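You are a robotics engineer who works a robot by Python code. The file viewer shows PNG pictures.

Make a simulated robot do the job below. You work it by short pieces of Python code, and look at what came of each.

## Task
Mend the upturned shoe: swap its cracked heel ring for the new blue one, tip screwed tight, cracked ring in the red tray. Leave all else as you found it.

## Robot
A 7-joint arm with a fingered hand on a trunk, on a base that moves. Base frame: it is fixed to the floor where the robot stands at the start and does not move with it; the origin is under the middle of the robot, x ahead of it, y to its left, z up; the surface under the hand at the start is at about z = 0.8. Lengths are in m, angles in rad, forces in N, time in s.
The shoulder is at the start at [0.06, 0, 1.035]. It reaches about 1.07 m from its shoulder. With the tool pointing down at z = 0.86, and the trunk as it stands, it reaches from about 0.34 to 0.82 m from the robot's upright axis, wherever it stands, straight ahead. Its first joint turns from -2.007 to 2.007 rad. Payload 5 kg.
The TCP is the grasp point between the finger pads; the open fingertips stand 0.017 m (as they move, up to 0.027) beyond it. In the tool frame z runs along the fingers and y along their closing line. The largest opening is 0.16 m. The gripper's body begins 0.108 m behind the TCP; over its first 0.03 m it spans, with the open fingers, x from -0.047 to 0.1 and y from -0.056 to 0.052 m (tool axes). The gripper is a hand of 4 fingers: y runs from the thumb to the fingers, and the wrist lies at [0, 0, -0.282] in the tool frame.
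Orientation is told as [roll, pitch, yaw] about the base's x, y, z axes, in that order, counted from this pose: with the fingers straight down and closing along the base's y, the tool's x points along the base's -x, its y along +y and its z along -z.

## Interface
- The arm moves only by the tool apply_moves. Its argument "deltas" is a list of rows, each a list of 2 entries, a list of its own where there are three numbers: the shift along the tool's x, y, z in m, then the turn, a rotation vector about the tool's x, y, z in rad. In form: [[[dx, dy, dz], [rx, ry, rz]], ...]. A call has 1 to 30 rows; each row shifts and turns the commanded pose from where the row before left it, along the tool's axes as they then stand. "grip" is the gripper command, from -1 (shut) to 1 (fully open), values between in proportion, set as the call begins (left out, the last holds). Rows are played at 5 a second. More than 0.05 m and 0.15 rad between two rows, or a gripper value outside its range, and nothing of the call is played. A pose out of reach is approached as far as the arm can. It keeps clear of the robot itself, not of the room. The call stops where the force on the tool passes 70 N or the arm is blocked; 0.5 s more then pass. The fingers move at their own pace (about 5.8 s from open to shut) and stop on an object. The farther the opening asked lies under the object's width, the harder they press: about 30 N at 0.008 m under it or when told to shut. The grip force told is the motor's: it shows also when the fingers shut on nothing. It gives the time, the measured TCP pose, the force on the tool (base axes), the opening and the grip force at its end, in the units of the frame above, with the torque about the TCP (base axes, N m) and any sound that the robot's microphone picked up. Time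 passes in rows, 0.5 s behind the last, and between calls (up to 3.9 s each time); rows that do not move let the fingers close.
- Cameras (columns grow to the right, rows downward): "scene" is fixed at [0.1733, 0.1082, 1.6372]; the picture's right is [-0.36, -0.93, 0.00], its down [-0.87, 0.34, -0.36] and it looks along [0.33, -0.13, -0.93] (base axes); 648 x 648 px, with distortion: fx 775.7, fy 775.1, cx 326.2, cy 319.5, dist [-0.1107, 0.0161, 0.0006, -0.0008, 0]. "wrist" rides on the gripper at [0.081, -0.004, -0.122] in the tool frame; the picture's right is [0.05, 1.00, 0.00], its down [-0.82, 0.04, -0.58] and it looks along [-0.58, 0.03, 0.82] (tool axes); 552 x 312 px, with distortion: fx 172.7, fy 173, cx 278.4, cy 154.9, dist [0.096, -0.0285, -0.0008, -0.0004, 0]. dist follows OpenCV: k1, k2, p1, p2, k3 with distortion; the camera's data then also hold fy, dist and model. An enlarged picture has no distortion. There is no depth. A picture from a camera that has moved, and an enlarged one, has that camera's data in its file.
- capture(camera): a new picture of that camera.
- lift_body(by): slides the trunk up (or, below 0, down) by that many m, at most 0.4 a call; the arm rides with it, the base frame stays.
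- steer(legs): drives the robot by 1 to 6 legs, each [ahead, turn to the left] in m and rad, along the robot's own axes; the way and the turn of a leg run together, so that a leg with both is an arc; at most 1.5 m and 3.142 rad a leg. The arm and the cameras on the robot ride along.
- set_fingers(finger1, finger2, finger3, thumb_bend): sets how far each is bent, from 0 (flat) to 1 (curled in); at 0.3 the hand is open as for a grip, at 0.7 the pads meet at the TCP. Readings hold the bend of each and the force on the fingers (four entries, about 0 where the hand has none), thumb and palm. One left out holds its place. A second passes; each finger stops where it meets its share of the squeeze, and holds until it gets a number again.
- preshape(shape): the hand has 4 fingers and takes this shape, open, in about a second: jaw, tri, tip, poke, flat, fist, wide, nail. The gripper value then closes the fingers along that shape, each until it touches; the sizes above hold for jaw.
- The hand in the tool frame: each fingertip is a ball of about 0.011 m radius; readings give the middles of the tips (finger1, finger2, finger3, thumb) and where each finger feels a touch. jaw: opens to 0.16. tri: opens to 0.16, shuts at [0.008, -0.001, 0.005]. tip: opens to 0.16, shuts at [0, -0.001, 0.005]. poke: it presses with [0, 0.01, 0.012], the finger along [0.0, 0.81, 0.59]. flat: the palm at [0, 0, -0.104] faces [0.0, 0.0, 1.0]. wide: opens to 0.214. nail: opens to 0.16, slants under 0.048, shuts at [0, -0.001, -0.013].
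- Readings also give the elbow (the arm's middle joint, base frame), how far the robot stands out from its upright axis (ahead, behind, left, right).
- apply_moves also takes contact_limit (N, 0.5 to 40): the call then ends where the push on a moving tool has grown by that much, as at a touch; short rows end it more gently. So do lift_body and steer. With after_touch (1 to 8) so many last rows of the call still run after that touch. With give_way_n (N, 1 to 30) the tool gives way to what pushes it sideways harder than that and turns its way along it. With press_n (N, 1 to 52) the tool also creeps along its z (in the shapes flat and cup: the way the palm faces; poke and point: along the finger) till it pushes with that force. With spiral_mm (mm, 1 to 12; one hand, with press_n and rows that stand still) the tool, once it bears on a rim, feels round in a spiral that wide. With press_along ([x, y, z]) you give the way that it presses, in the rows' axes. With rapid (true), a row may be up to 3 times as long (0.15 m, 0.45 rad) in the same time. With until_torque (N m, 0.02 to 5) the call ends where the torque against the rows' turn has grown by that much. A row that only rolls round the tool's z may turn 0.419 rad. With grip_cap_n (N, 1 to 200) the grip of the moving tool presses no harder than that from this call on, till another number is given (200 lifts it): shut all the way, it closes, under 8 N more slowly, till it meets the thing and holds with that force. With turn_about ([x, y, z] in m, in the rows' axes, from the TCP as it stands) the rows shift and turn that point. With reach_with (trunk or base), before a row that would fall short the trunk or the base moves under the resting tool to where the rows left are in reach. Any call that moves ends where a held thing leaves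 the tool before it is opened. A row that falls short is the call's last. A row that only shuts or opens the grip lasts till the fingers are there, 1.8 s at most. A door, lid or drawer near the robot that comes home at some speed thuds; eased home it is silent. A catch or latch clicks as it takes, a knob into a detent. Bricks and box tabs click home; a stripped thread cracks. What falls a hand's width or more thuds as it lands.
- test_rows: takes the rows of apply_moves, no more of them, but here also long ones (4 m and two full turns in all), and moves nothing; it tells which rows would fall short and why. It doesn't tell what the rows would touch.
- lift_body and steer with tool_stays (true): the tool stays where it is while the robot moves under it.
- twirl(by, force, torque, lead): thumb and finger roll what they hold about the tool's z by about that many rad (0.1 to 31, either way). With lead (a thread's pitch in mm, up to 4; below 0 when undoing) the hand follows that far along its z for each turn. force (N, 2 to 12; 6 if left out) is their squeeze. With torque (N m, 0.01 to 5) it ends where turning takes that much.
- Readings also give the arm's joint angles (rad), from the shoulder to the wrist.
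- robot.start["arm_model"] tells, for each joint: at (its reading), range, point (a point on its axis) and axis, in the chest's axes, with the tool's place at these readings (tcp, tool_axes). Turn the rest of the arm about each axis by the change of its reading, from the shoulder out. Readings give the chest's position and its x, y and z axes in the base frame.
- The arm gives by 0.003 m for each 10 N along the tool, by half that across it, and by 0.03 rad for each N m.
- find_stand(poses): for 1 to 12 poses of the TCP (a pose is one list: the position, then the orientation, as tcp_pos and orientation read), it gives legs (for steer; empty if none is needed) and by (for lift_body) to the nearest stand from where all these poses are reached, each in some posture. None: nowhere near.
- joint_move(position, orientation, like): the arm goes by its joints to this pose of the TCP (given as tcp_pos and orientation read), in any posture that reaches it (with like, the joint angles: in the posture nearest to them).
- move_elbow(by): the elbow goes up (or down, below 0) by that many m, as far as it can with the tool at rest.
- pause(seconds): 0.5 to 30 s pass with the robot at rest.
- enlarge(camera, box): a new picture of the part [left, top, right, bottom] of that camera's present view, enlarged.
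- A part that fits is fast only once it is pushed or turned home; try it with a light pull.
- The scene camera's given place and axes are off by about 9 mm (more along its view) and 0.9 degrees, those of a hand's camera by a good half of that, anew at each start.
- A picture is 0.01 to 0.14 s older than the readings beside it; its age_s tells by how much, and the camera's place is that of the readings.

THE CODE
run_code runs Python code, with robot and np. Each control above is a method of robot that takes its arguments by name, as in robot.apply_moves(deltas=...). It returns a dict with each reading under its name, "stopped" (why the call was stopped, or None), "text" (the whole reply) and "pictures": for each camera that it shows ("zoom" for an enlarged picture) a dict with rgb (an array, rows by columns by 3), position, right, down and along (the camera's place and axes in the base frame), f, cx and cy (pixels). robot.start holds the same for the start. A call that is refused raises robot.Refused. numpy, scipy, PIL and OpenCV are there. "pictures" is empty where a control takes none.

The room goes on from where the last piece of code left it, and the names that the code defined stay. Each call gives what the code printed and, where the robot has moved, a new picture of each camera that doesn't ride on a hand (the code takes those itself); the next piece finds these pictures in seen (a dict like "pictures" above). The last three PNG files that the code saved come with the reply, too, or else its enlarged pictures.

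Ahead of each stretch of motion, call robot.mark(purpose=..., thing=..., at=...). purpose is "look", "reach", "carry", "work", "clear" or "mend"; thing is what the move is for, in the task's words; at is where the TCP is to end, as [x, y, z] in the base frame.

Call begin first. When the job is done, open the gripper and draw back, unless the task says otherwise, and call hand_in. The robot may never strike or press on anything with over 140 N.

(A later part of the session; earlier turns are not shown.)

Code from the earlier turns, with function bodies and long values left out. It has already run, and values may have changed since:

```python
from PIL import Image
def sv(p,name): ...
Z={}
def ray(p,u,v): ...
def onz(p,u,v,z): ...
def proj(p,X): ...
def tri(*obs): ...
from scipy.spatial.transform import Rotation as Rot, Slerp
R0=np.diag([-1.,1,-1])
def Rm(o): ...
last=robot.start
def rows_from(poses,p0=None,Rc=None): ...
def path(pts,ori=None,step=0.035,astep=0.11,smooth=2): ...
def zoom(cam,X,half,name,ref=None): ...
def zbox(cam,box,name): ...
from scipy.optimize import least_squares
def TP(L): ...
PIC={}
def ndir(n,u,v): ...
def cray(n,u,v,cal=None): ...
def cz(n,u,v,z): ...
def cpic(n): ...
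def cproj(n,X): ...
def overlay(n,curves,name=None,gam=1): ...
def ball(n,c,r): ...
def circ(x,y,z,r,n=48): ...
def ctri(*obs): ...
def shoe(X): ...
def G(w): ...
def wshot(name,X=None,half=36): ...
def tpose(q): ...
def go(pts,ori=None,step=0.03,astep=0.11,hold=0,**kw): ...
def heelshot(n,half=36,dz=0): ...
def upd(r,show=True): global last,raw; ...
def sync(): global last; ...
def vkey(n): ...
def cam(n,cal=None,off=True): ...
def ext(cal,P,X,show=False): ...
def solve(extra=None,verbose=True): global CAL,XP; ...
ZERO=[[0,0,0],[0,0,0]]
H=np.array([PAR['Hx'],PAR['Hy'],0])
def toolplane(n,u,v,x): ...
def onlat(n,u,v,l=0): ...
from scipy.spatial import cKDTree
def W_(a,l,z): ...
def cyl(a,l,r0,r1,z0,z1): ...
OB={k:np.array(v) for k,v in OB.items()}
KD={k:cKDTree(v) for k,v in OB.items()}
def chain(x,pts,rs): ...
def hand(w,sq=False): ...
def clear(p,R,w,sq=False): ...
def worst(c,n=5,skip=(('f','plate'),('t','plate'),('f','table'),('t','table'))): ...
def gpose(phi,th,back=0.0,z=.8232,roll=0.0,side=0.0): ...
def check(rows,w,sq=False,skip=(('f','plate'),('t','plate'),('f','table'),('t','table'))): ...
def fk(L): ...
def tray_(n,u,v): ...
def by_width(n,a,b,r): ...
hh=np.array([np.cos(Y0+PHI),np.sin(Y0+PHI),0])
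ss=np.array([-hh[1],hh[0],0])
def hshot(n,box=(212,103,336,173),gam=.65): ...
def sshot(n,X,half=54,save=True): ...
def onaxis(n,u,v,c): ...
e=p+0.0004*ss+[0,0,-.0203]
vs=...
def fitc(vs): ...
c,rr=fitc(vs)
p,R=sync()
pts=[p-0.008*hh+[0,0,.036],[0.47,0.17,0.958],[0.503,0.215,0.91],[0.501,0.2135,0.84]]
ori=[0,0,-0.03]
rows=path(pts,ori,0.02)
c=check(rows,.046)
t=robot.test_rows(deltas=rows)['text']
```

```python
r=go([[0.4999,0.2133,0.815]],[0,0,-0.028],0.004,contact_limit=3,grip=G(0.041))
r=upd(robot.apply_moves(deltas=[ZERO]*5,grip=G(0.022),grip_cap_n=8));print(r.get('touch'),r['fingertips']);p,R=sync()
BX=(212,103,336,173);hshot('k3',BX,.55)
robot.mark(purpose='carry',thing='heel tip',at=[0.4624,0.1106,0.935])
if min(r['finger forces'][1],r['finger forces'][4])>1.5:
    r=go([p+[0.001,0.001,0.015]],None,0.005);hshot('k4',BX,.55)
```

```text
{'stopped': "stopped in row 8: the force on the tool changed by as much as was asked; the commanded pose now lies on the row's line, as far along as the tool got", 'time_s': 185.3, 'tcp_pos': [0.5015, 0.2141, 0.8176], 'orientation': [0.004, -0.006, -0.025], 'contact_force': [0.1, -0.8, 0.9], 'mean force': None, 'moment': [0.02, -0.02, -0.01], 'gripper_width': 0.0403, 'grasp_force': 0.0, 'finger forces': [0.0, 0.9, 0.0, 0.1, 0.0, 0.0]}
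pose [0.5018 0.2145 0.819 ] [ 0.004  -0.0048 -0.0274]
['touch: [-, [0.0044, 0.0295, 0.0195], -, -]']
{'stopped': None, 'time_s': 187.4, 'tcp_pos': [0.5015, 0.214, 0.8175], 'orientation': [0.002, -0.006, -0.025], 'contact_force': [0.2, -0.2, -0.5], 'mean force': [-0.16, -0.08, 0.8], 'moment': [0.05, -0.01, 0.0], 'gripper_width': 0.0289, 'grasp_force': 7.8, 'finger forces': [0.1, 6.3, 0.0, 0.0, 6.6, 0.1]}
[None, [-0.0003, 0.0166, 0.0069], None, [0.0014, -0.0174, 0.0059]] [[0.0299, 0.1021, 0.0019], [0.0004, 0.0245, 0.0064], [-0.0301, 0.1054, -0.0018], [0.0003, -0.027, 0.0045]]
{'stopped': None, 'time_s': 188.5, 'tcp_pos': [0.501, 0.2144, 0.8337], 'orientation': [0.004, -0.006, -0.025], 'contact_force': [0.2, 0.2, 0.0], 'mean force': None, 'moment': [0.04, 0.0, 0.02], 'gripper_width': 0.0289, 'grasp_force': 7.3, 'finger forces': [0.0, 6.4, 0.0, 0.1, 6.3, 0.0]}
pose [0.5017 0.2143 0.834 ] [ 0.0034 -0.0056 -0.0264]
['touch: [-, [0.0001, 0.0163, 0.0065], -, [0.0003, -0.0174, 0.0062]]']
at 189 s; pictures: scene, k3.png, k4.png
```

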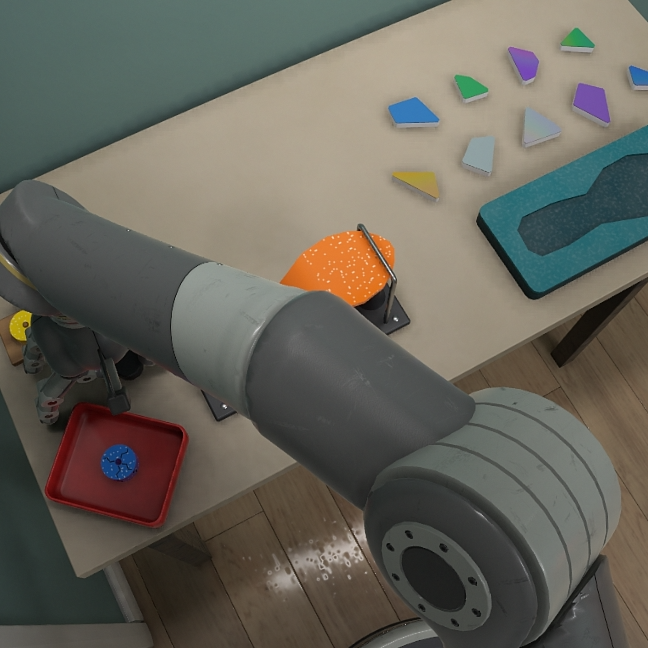

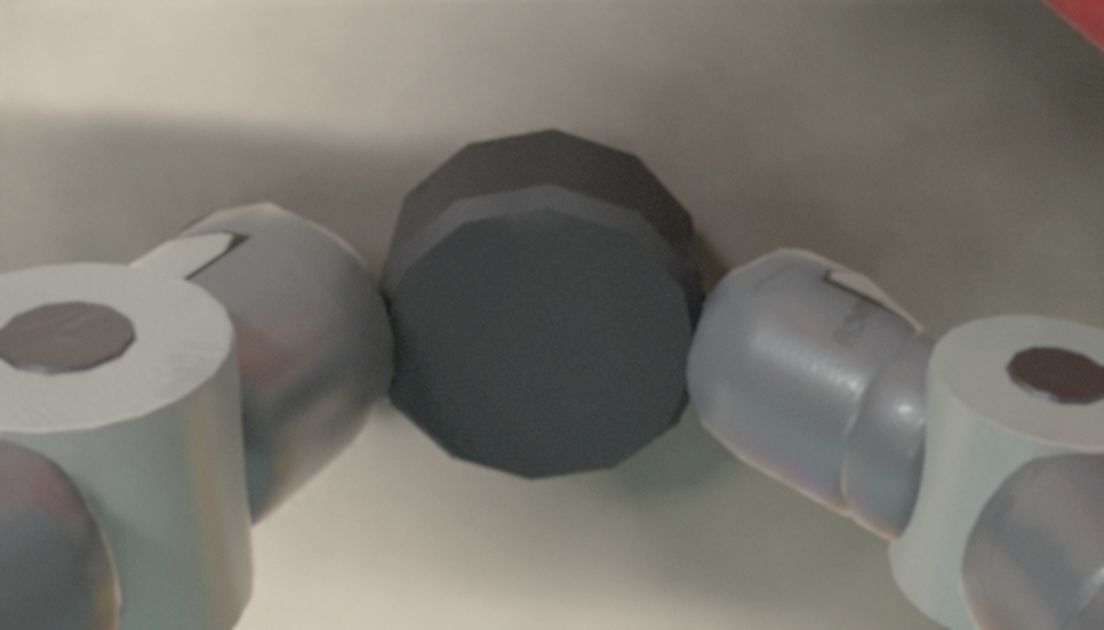

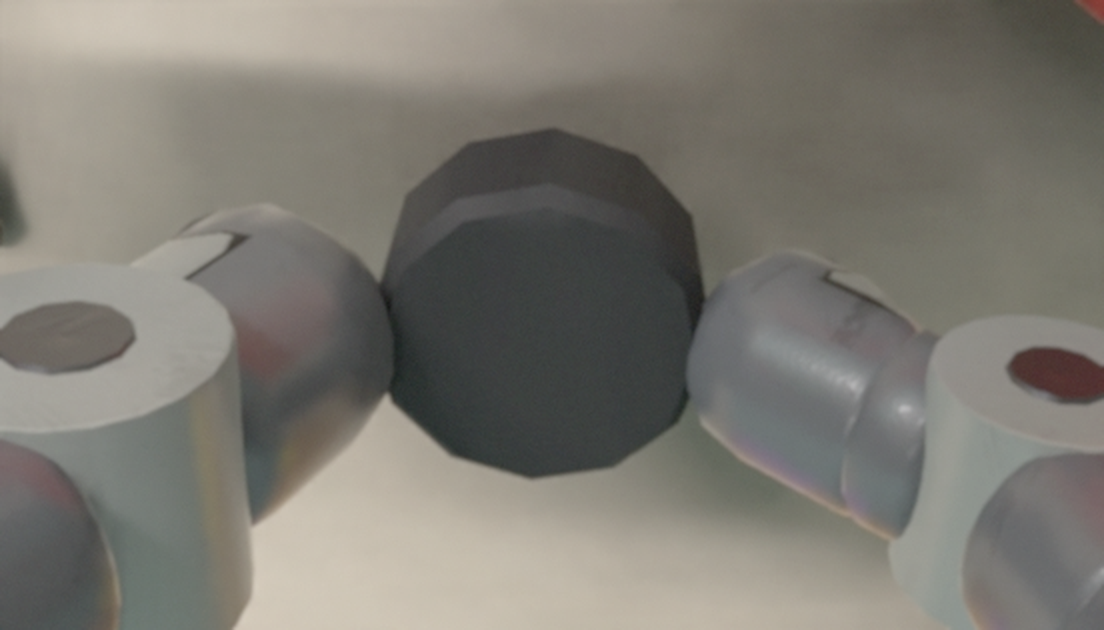

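```python
def tz(n,u,v,z):
    o,d=tray_(n,u,v);return o+d*(z-o[2])/d[2]
def fittip(n,bot,top):
    def f(x): return [np.hypot(*(tz(n,*q,x[2])[:2]-x[:2]))-.0164 for q in top]+[np.hypot(*(tz(n,*q,x[2]+x[3])[:2]-x[:2]))-.0164 for q in bot]
    s=least_squares(f,[0,0,.007,.011],x_scale=.01);return s.x,s.fun
KT,e=fittip('k4',[(552,128),(470,143),(637,154),(406,194),(692,213)],[(533,478),(451,455),(612,467),(549,183),(462,199),(640,211),(391,402),(678,420)]);print(KT,e)
p,R=sync();Rb=Rot.from_rotvec([0,0,0.93]).as_matrix()@R;ob=Rot.from_matrix(Rb@R0.T).as_euler('xyz')
top=H+[0,0,.9305]-Rb@np.array([KT[0],KT[1],.019])
pts=[[0.505,0.218,0.92],[0.49,0.18,0.958],[0.468,0.125,0.958],top]
rows=path(pts,ob,0.02);c=check(rows,.029,True);t=robot.test_rows(deltas=rows)['text'];print(len(rows),c,t)
if t.startswith('every') and c[0][1]>4:
    go(pts,ob,0.02);hshot('k5',(212,85,336,155),.6)
```

```text
[ 0.0002 -0.0007  0.0076  0.0124] [-0.0001 -0.      0.     -0.     -0.0001  0.      0.0001 -0.0001 -0.0001
 -0.0001  0.0001  0.0001  0.0001]
14 [('f-stud', 19.3), ('t-stud', 19.6), ('t-heel', 20.1), ('f-heel', 20.6), ('i1-tray', 20.8), ('t-sole', 27.8)] every row is in reach
fingertips at the last pose, as now bent (base frame): [[0.37, 0.146, 0.946], [0.444, 0.126, 0.943], [0.404, 0.195, 0.947], [0.484, 0.094, 0.945]]
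{'stopped': None, 'time_s': 191.9, 'tcp_pos': [0.4614, 0.1114, 0.9488], 'orientation': [0.002, 0.0, 0.897], 'contact_force': [-0.4, -0.3, -0.3], 'mean force': None, 'moment': [0.03, -0.01, -0.01], 'gripper_width': 0.0289, 'grasp_force': 8.5, 'finger forces': [0.1, 6.2, 0.1, 0.0, 6.1, 0.0]}
pose [0.4621 0.1107 0.9486] [0.0021 0.0003 0.897 ]
['touch: [-, [-0.0003, 0.0151, 0.0064], -, [-0.0003, -0.0167, 0.0058]]']
at 192 s; pictures: scene, k5.png
```

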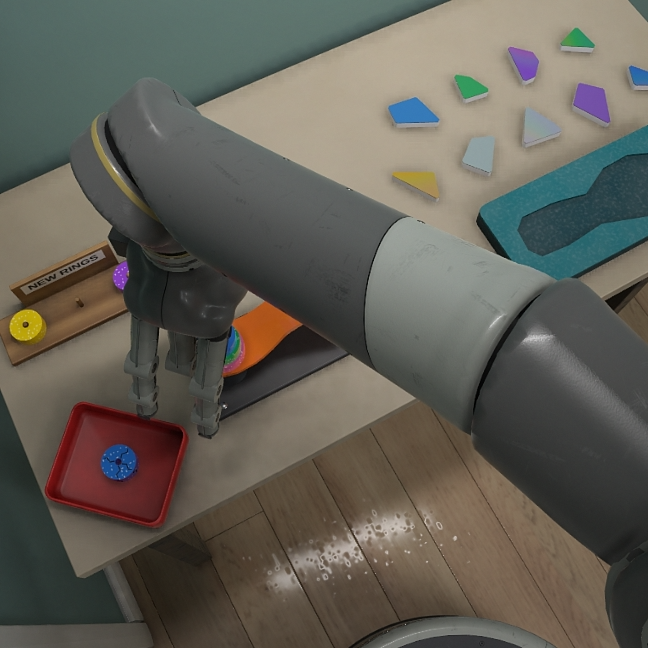

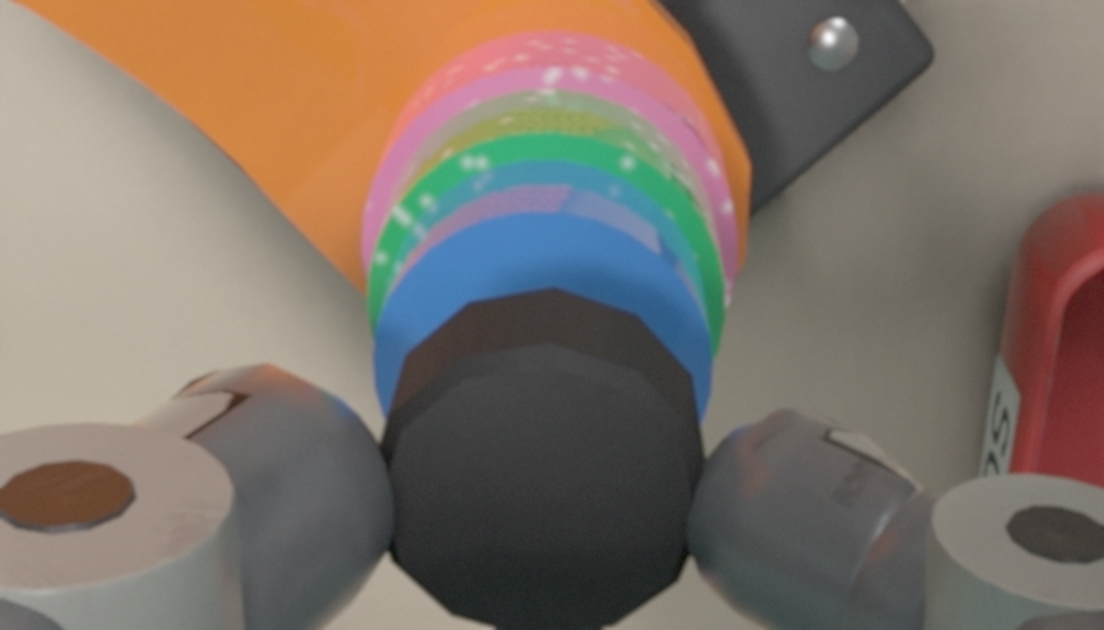

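```python
p,R=sync()
KT,e=fittip('k5',[(552,287),(470,302),(637,314),(406,353),(692,373)],[(451,615),(612,627),(549,343),(462,359),(640,371),(391,560),(679,581)]);print(KT,e)
def ringc(n,pts,z,r):
    def w(q):
        o,d=tray_(n,*q);o=p+R@o;d=R@d;return o+d*(z-o[2])/d[2]
    X=np.array([w(q) for q in pts]);s=least_squares(lambda c:np.linalg.norm(X[:,:2]-c,axis=1)-r,H[:2],x_scale=.01);return s.x,fitc(X)[1]
tipc=p+R@np.array([KT[0],KT[1],KT[2]+KT[3]]);print('tip',tipc)
gc=ringc('k5',[(548,132),(470,149),(630,152),(400,212),(693,213),(367,305),(726,315)],.8971,.0213);bc=ringc('k5',[(545,211),(470,228),(620,228),(405,283),(682,284),(374,365),(712,375)],.9128,.0188)
pc=ringc('k5',[(552,67),(470,85),(635,86),(362,245),(738,255)],.8814,.024)
print('green',gc,'blue',bc,'pink',pc)
print('green from scene earlier / blue now',cz('s4',328,342,.9128),cz('s4',324.5,322,.9223))
```

```text
[ 0.0002 -0.0006  0.0075  0.0125] [-0.      0.     -0.     -0.0001  0.      0.     -0.     -0.     -0.
 -0.      0.0001  0.0001]
tip [0.4625 0.1102 0.9286]
green (array([0.4631, 0.1102]), np.float64(0.021152955623461405)) blue (array([0.4635, 0.1107]), np.float64(0.018591551577766874)) pink (array([0.463 , 0.1101]), np.float64(0.023831701382045888))
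green from scene earlier / blue now [0.4626 0.1111 0.9128] [0.4625 0.1104 0.9223]
at 192 s; pictures: none, as the robot has not moved
```

```python
r=go([p+[0.0006,-0.0001,-0.003],p+[0.0006,-0.0001,-0.015]],None,0.0012,contact_limit=2)
hshot('k6',(212,95,336,165),.6)
```

```text
{'stopped': None, 'time_s': 195.3, 'tcp_pos': [0.4628, 0.1101, 0.9363], 'orientation': [0.002, -0.006, 0.903], 'contact_force': [-0.2, -0.4, 0.5], 'mean force': None, 'moment': [0.02, -0.02, 0.03], 'gripper_width': 0.0288, 'grasp_force': 8.3, 'finger forces': [0.1, 6.3, 0.1, 0.0, 7.1, 0.0]}
pose [0.463  0.1103 0.9362] [ 0.0025 -0.0049  0.9022]
['touch: [-, [0.0002, 0.0163, 0.007], -, [-0.0003, -0.0164, 0.0058]]']
at 195 s; pictures: scene, k6.png
```

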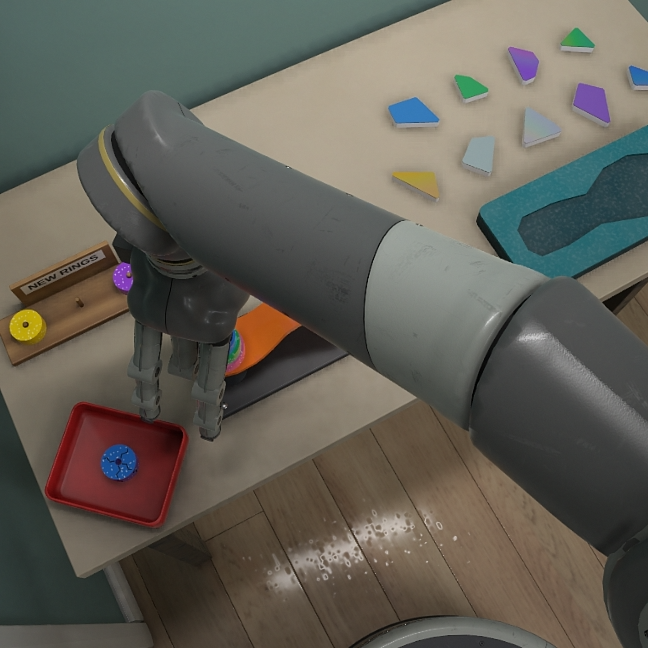

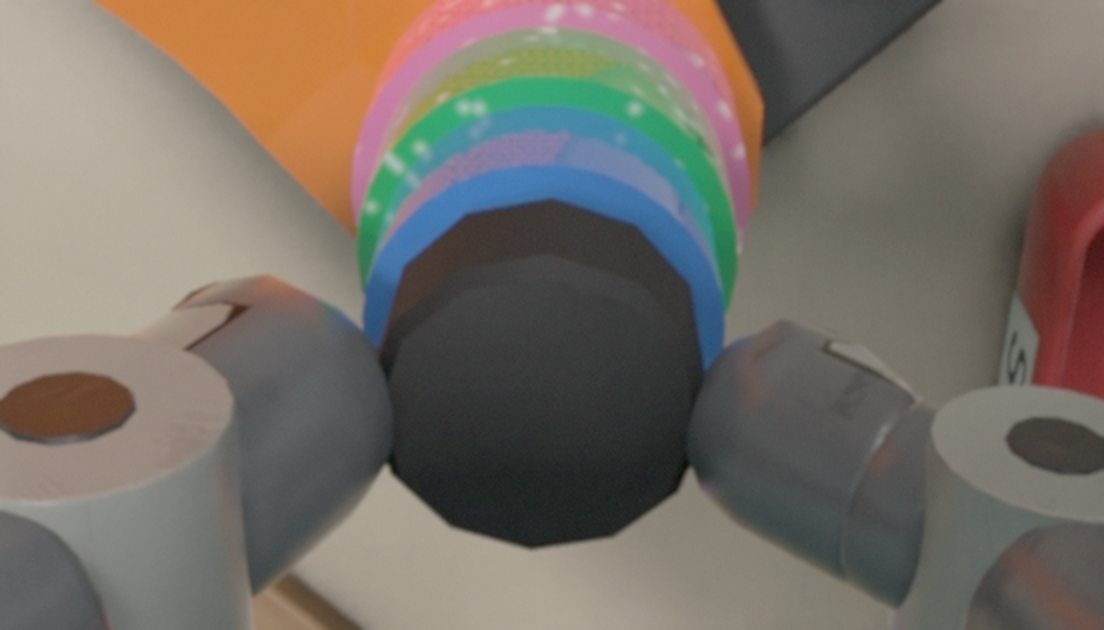

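```python
robot.mark(purpose='work',thing='heel tip',at=[0.4628,0.1104,0.930])
rows=[ZERO]*2+[[[0,0,0],[0,0,0.21]]]*10
r=upd(robot.apply_moves(deltas=rows,press_n=2,turn_about=[float(KT[0]),float(KT[1]),0.01]));print(r['text']);print(sync()[0])
hshot('k7',(212,95,336,165),.6)
```

```text
{'stopped': None, 'time_s': 198.2, 'tcp_pos': [0.4649, 0.1094, 0.9352], 'orientation': [-0.004, 0.006, -1.204], 'contact_force': [-0.8, -3.3, 1.5], 'mean force': None, 'moment': [-0.03, 0.02, 0.04], 'gripper_width': 0.0288, 'grasp_force': 7.8, 'finger forces': [0.1, 6.1, 0.0, 0.0, 8.0, 0.0]}
time_s: 198.2
tcp_pos: [0.4649, 0.1094, 0.9352]
orientation: [-0.004, 0.006, -1.204]
contact_force: [-0.8, -3.3, 1.5]
moment: [-0.03, 0.02, 0.04]
gripper_width: 0.0288
grasp_force: 7.8
shape: tip
bend: [0.28, 0.64, 0.27, 0.62]
finger forces: [0.1, 6.1, 0.0, 0.0, 8.0, 0.0]
fingertips: [[0.0303, 0.0936, 0.0048], [-0.0002, 0.023, 0.0063], [-0.0299, 0.0949, 0.0053], [0.0003, -0.027, 0.0045]]
touch: [-, [0.0006, 0.0146, 0.0068], -, [0.0004, -0.0172, 0.0061]]
joint angles: [0.098, 0.567, 0.403, 1.475, -0.611, 1.36, -0.41]
elbow: [0.1075, -0.0102, 1.3437]
joints allow a turn about the tool's z of: [5.236, -2.793]
trunk travel left (down, up): [-0.645, 0.345]
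robot x, y, heading: [-0.1871, 0.0042, -0.002]
stands out: [0.767, 0.302, 0.345, 0.345]
chest position: [-0.1882, -0.0004, 1.0367]
chest axes: [[1.0, -0.0016, 0.0], [0.0016, 1.0, 0.0002], [0.0, -0.0002, 1.0]]
[0.4642 0.1097 0.9355]
at 198 s; pictures: scene, k7.png
```

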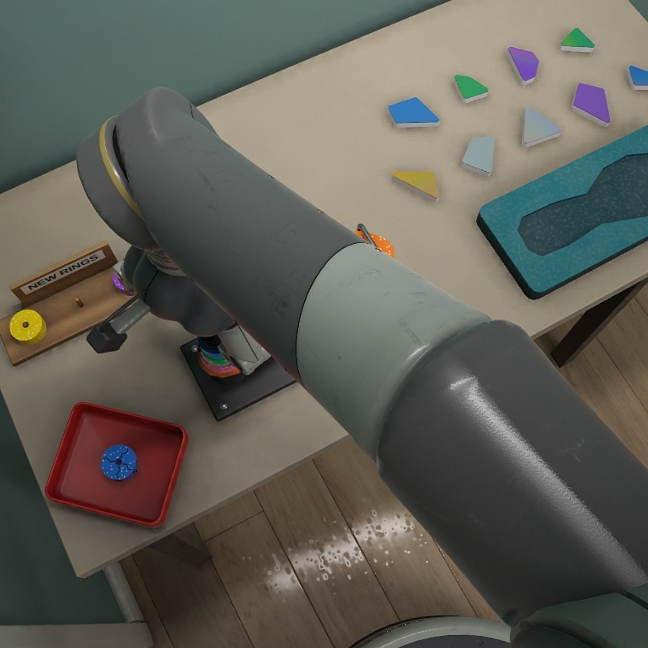

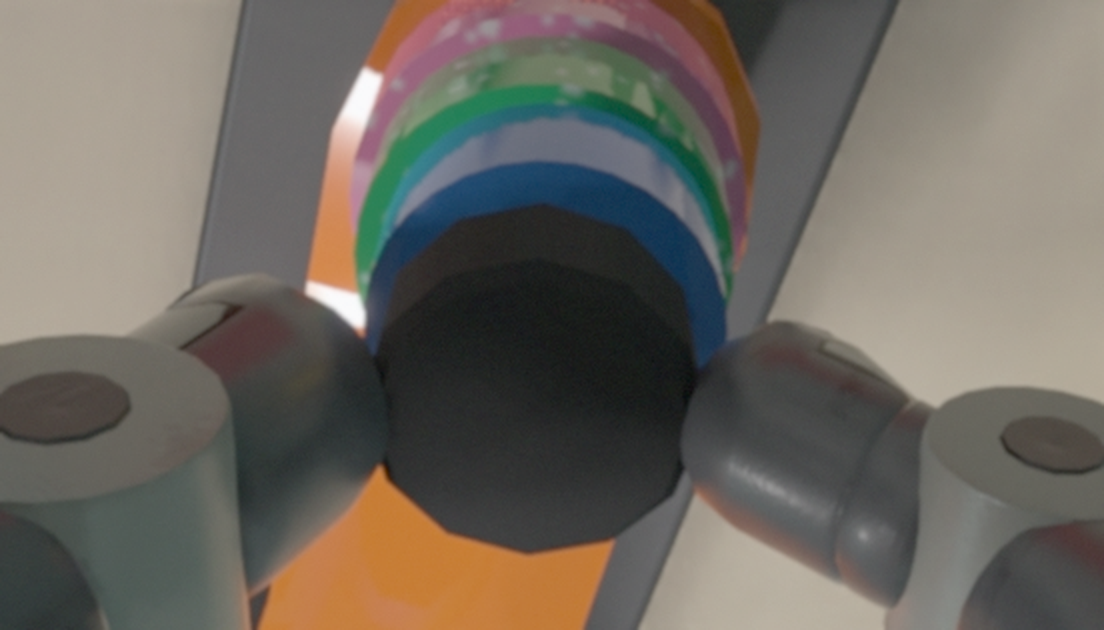

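```python
upd(robot.apply_moves(deltas=[ZERO],grip=G(0.041),grip_cap_n=200))
go([[0.4628,0.1105,0.9325]],[0,0,0.9],0.03,0.115)
hshot('k8',(212,95,336,165),.6)
p,R=sync()
if np.linalg.norm(p-[0.4628,0.1105,0.9325])<0.0022:
    r=upd(robot.twirl(by=12.57,force=8,lead=1.0,torque=0.15));print(r['text']);print(sync()[0])
    hshot('k9',(212,95,336,165),.6)
```

```text
{'stopped': None, 'time_s': 199.5, 'tcp_pos': [0.4634, 0.1109, 0.9355], 'orientation': [-0.002, 0.005, -1.196], 'contact_force': [-0.3, -0.8, 0.1], 'mean force': [-0.14, -0.77, 0.49], 'moment': [0.01, 0.02, 0.01], 'gripper_width': 0.0414, 'grasp_force': 0.1, 'finger forces': [0.1, 0.0, 0.0, 0.0, 0.1, 0.0]}
{'stopped': None, 'time_s': 204.4, 'tcp_pos': [0.4623, 0.112, 0.9312], 'orientation': [0.002, 0.002, 0.897], 'contact_force': [-0.2, -0.4, -0.9], 'mean force': None, 'moment': [0.02, -0.03, 0.03], 'gripper_width': 0.0414, 'grasp_force': 0.0, 'finger forces': [0.1, 0.0, 0.0, 0.0, 0.0, 0.0]}
pose [0.4627 0.1111 0.9311] [0.0016 0.0022 0.8963]
{'stopped': None, 'time_s': 256.8, 'tcp_pos': [0.4621, 0.1111, 0.9312], 'orientation': [0.01, 0.019, -2.29], 'contact_force': [0.1, 0.1, 0.9], 'mean force': [0.32, -0.19, -0.15], 'moment': [0.02, -0.02, -0.04], 'gripper_width': 0.0407, 'grasp_force': 0.1, 'finger forces': [0.0, 0.0, 0.0, 0.1, 0.0, 0.1]}
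time_s: 256.8
tcp_pos: [0.4621, 0.1111, 0.9312]
orientation: [0.01, 0.019, -2.29]
contact_force: [0.1, 0.1, 0.9]
mean force: [0.32, -0.19, -0.15]
moment: [0.02, -0.02, -0.04]
gripper_width: 0.0407
grasp_force: 0.1
shape: tip
bend: [0.06, 0.59, 0.02, 0.6]
finger forces: [0.0, 0.0, 0.0, 0.1, 0.0, 0.1]
fingertips: [[0.0303, 0.1178, -0.0088], [0.0, 0.0325, 0.0067], [-0.0302, 0.1238, -0.0141], [0.0003, -0.0327, 0.0038]]
joint angles: [-0.222, 0.518, -0.051, 1.513, -0.323, 1.285, 0.522]
elbow: [0.0895, 0.0481, 1.3488]
trunk travel left (down, up): [-0.645, 0.345]
robot x, y, heading: [-0.1871, 0.0042, -0.002]
stands out: [0.777, 0.302, 0.345, 0.345]
chest position: [-0.1878, 0.0002, 1.0351]
chest axes: [[1.0, -0.0015, -0.0001], [0.0015, 1.0, -0.0001], [0.0001, 0.0001, 1.0]]
fingers rolled: 12.566
strokes: 8
[0.4625 0.1119 0.9317]
at 257 s; pictures: scene, k8.png, k9.png
```

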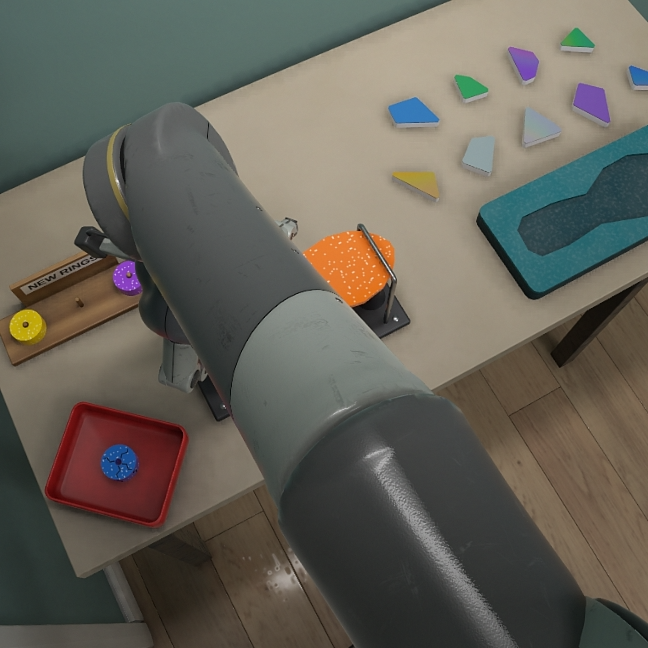

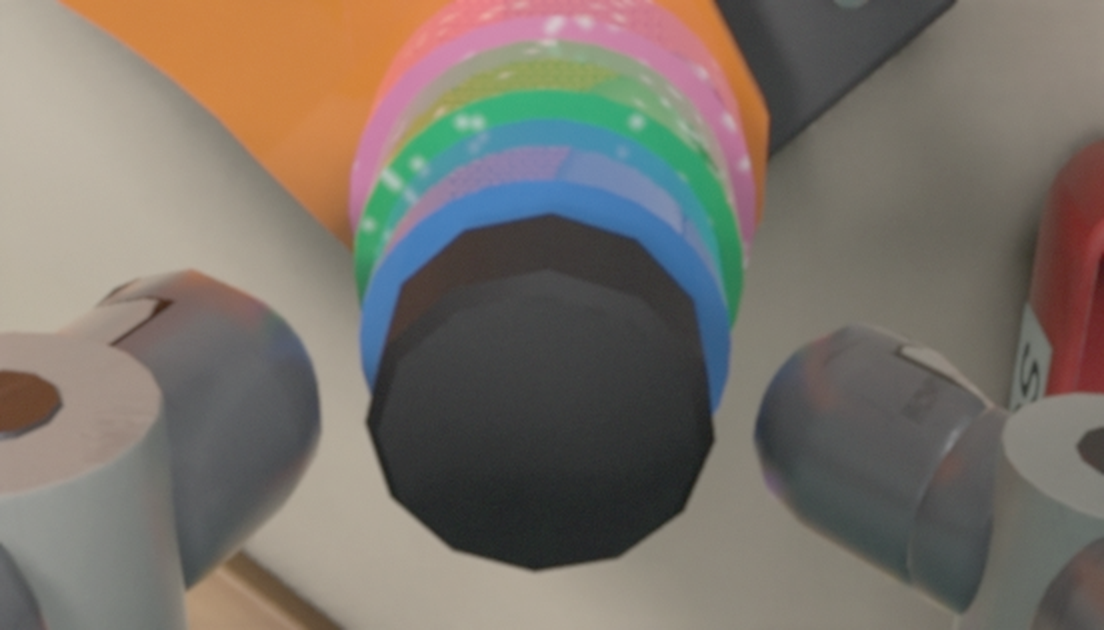

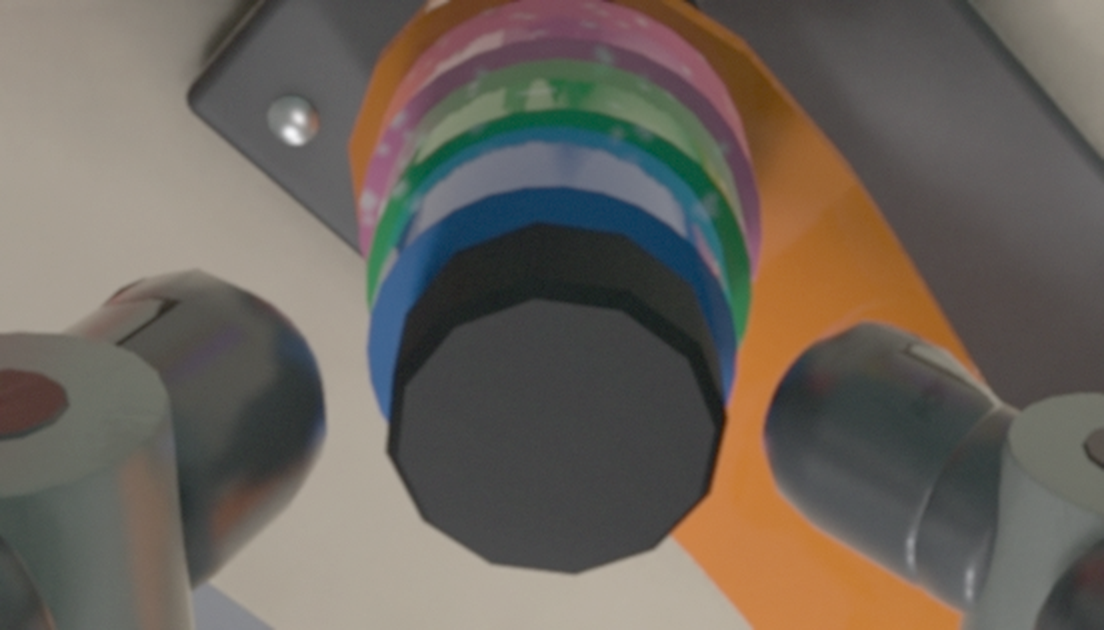

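```python
def tipz(n,bot,top,green):
    x,e=fittip(n,bot,top);_,R=tpose(PIC[n][0]);b=R@np.array([x[0],x[1],x[2]+x[3]]);t=R@np.array([x[0],x[1],x[2]])
    def w(q,z):
        o,d=tray_(n,*q);o=R@o;d=R@d;return o+d*(z-o[2])/d[2]
    s=least_squares(lambda c:[np.linalg.norm(w(q,c[2])[:2]-c[:2])-.0213 for q in green],[0,0,-.03],x_scale=.01)
    s2=least_squares(lambda c:[np.linalg.norm(w(q,c[0])[:2]-t[:2])-.0213 for q in green[:3]],[-.03],x_scale=.01)
    print(n,'fit',x,np.abs(e).max().round(4),'top over green: by size',round(t[2]-s.x[2],4),'if coaxial',round(t[2]-s2.x[0],4),'xy off',t[:2]-s.x[:2],'abs z',round(tpose(PIC[n][0])[0][2]+t[2],4))
tipz('t5',[(514,137),(600,140),(441,174),(674,182)],[(509,471),(594,474),(667,442),(710,384),(437,435),(392,374),(514,192),(600,195)],[(560,26),(480,43),(640,45),(371,195),(750,205)])
tipz('k8',[(551,213),(465,229),(639,239),(400,283),(695,300)],[(547,269),(366,420),(389,494),(453,549),(536,571),(620,558),(685,511),(715,440)],[(552,89),(470,106),(635,108),(354,270),(745,280)])
tipz('k9',[(540,222),(626,235),(459,251),(692,287),(407,313)],[(388,450),(423,520),(492,564),(576,574),(656,549),(711,492),(728,417)],[(560,109),(480,125),(640,127),(366,285),(751,295)])
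p,R=sync();print(worst(clear(p,R,.04)),worst(clear(p,R,.03,True)))
r=robot.enlarge(camera='scene',box=[150,200,430,480]);a=r['pictures']['zoom']['rgb'];Image.fromarray(((a.astype(float)+Z['all']['rgb'])/2).astype('uint8')).save('cmp.png');wshot('k10')
```

```text
t5 fit [-0.0004 -0.0011  0.0048  0.0123] 0.0001 top over green: by size 0.0281 if coaxial 0.028 xy off [-0.0001 -0.0001] abs z 0.924
k8 fit [ 0.0008 -0.0005  0.0031  0.0122] 0.0001 top over green: by size 0.0306 if coaxial 0.0316 xy off [0.0003 0.0002] abs z 0.9281
k9 fit [-0.0017  0.0009  0.0059  0.013 ] 0.0001 top over green: by size 0.0291 if coaxial 0.0313 xy off [-0.0004 -0.0006] abs z 0.9274
[('f-heel', 5.7), ('t-heel', 7.6), ('f-stud', 15.2), ('t-stud', 18.2), ('i3-sole', 20.0)] [('f-heel', 3.3), ('t-heel', 4.4), ('i3-sole', 7.5), ('f-stud', 10.3), ('t-stud', 13.3)]
at 257 s; pictures: cmp.png, wfull.png
```

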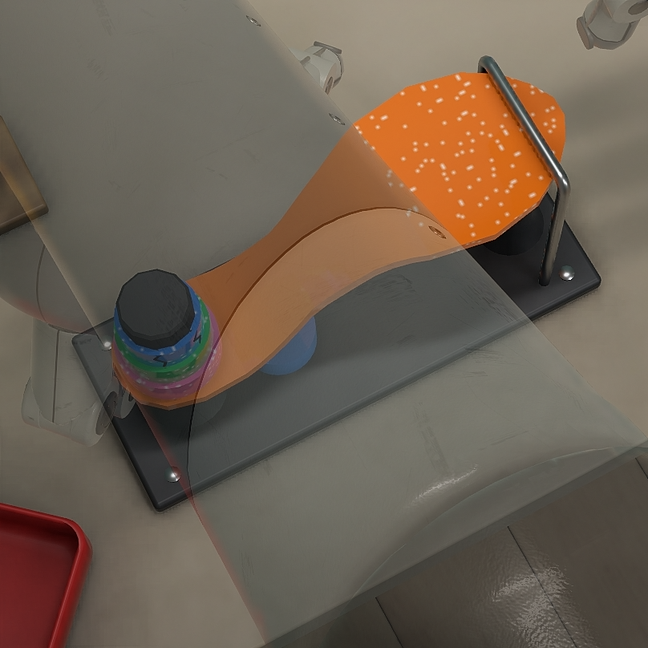

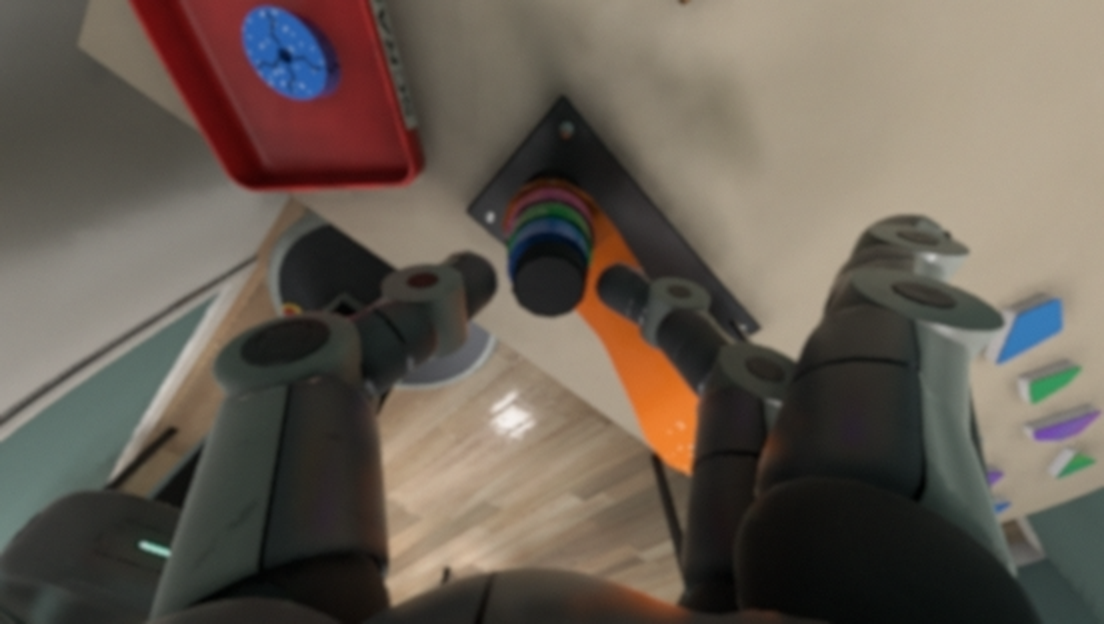

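```python
def windback(z,yaw=1.1,xy=(0.4627,0.1108)):
    p,R=sync();y0=last['orientation'][2];tot=yaw-y0
    rows=rows_from([(np.array([xy[0],xy[1],z]),Rm([0,0,y0+0.12]))])
    n=int(np.ceil((tot-0.24)/0.38));rows+=[[[0,0,0],[0,0,-(tot-0.24)/n]]]*n+[[[0,0,0],[0,0,-0.12]]]
    r=upd(robot.apply_moves(deltas=rows),False);p,R=sync();print('back',r['stopped'],p,last['orientation']);return r
def stroke(ang=3.0,tq=0.12,cap=10,rate=0.25):
    upd(robot.apply_moves(deltas=[ZERO],grip=G(0.02),grip_cap_n=cap),False)
    n=int(np.ceil(ang/rate))
    r=upd(robot.apply_moves(deltas=[[[0,0,0],[0,0,ang/n]]]*n,until_torque=tq));sync()
    print([l for l in r['text'].split('\n') if 'sound' in l or 'touch' in l or 'hear' in l]);return r
def letgo(): upd(robot.apply_moves(deltas=[ZERO],grip=G(0.041)),False)
windback(0.9305);hshot('k11',(212,95,336,165),.6)
r=stroke();hshot('k12',(212,95,336,165),.6)
```

```text
back None [0.4624 0.1096 0.9312] [-0.0021  0.0006  1.1038]
{'stopped': None, 'time_s': 263.7, 'tcp_pos': [0.4632, 0.1106, 0.9295], 'orientation': [0.003, 0.001, -1.9], 'contact_force': [0.6, 2.3, -1.2], 'mean force': None, 'moment': [0.0, 0.0, 0.04], 'gripper_width': 0.0279, 'grasp_force': 10.2, 'finger forces': [0.0, 9.3, 0.1, 0.0, 9.7, 0.0]}
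['touch: [-, [-0.0009, 0.0161, 0.0061], -, [0.0011, -0.0175, 0.004]]']
at 264 s; pictures: scene, k11.png, k12.png
```

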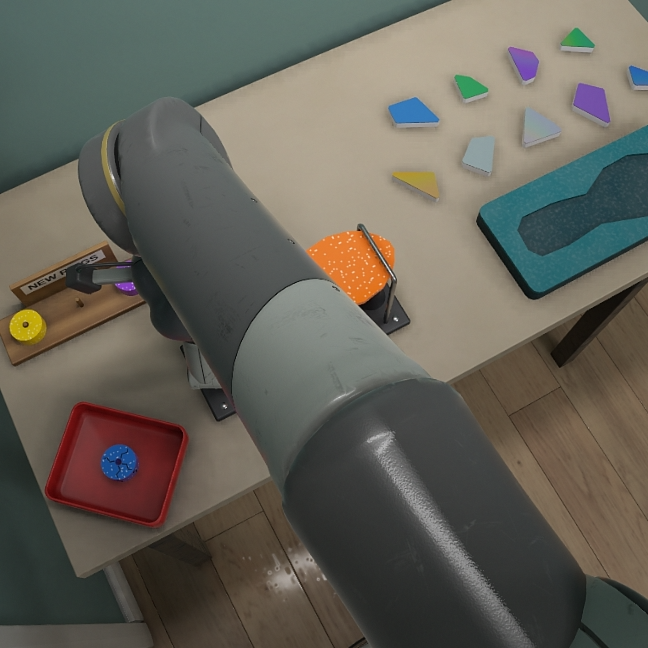

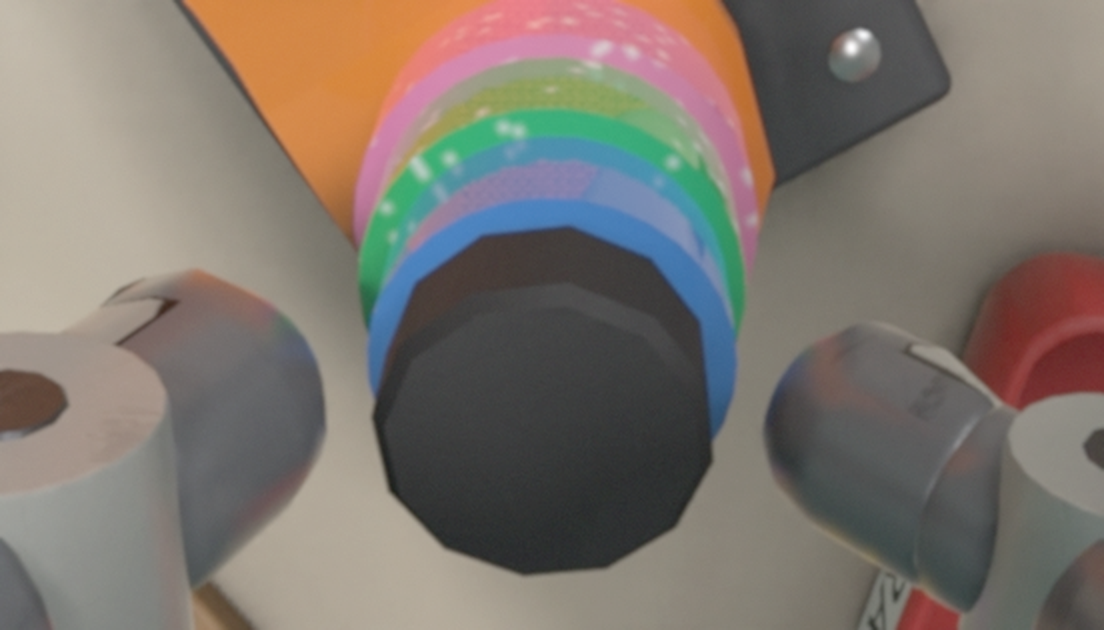

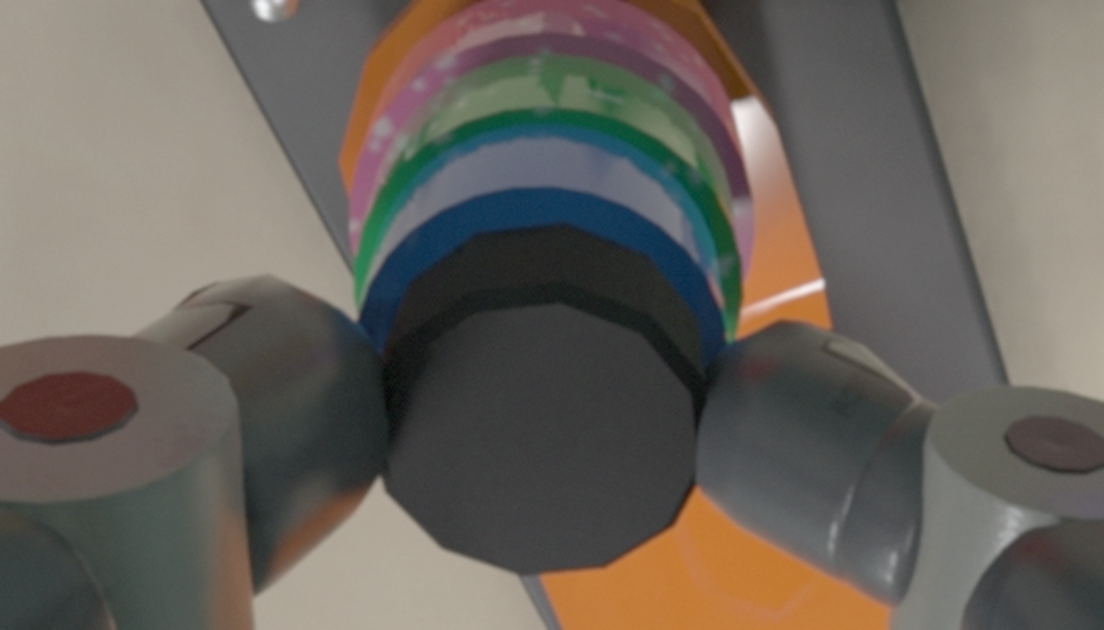

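```python
for i in range(4):
    letgo();windback(0.9296)
    hshot('m%d'%i,(212,95,336,165),.6)
    r=stroke()
    if r['stopped']: break
hshot('k13',(212,95,336,165),.6);print(i,r['text'])
```

```text
back None [0.4613 0.1109 0.929 ] [-0.0024  0.0032  1.1028]
{'stopped': None, 'time_s': 271.8, 'tcp_pos': [0.4623, 0.1107, 0.9285], 'orientation': [0.003, 0.002, -1.91], 'contact_force': [3.2, 1.6, 0.5], 'mean force': None, 'moment': [-0.01, -0.01, 0.04], 'gripper_width': 0.0277, 'grasp_force': 10.4, 'finger forces': [0.0, 9.8, 0.0, 0.1, 7.6, 0.0]}
['touch: [-, [0.0007, 0.0166, 0.0056], -, [-0.0007, -0.0162, 0.0038]]']
back None [0.4636 0.1109 0.9294] [0.0025 0.0054 1.1045]
{'stopped': None, 'time_s': 280.1, 'tcp_pos': [0.4613, 0.1079, 0.9273], 'orientation': [-0.001, -0.003, -1.902], 'contact_force': [-0.9, -5.3, -0.2], 'mean force': None, 'moment': [-0.02, 0.02, 0.07], 'gripper_width': 0.0259, 'grasp_force': 10.3, 'finger forces': [0.0, 11.1, 0.0, 0.0, 9.2, 0.0]}
['touch: [-, [0.0004, 0.0159, 0.0048], -, [0.0006, -0.0167, 0.0042]]']
back None [0.4631 0.1135 0.9312] [-0.0001  0.003   1.118 ]
{'stopped': None, 'time_s': 289.0, 'tcp_pos': [0.4649, 0.1129, 0.9303], 'orientation': [-0.003, 0.0, -1.886], 'contact_force': [-0.1, -1.0, 1.0], 'mean force': None, 'moment': [0.01, -0.04, 0.12], 'gripper_width': 0.0268, 'grasp_force': 10.5, 'finger forces': [0.0, 9.9, 0.0, 0.0, 7.7, 0.1]}
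['touch: [-, [-0.0001, 0.0167, 0.0063], -, [-0.0022, -0.0159, 0.0046]]']
back None [0.4627 0.1103 0.9294] [0.0002 0.0002 1.1024]
{'stopped': 'stopped in row 9: the torque grew by the amount asked; the commanded pose is now the measured one', 'time_s': 296.8, 'tcp_pos': [0.4619, 0.1134, 0.9295], 'orientation': [-0.004, 0.003, -0.995], 'contact_force': [0.0, -0.4, 1.5], 'mean force': None, 'moment': [-0.02, 0.04, 0.03], 'gripper_width': 0.0275, 'grasp_force': 9.5, 'finger forces': [0.0, 8.9, 0.1, 0.0, 9.4, 0.1]}
['touch: [-, [-0.0014, 0.0158, 0.0058], -, [-0.0004, -0.0168, 0.006]]']
3 time_s: 296.8
tcp_pos: [0.4619, 0.1134, 0.9295]
orientation: [-0.004, 0.003, -0.995]
contact_force: [0.0, -0.4, 1.5]
moment: [-0.02, 0.04, 0.03]
gripper_width: 0.0275
grasp_force: 9.5
shape: tip
bend: [0.27, 0.63, 0.27, 0.63]
finger forces: [0.0, 8.9, 0.1, 0.0, 9.4, 0.1]
fingertips: [[0.0296, 0.0942, 0.0049], [-0.0009, 0.0235, 0.0058], [-0.0297, 0.0955, 0.0053], [0.0002, -0.027, 0.0037]]
touch: [-, [-0.0014, 0.0158, 0.0058], -, [-0.0004, -0.0168, 0.006]]
joint angles: [-0.052, 0.541, 0.192, 1.485, -0.482, 1.333, -0.689]
elbow: [0.1022, 0.0201, 1.3485]
joints allow a turn about the tool's z of: [5.411, -2.618]
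trunk travel left (down, up): [-0.644, 0.346]
robot x, y, heading: [-0.1871, 0.0042, -0.002]
stands out: [0.763, 0.302, 0.345, 0.345]
chest position: [-0.1893, 0.0011, 1.0337]
chest axes: [[1.0, -0.0016, 0.0], [0.0016, 1.0, -0.0001], [0.0, 0.0001, 1.0]]
stopped in row 9: the torque grew by the amount asked; the commanded pose is now the measured one
at 297 s; pictures: scene, m2.png, m3.png, k13.png
```

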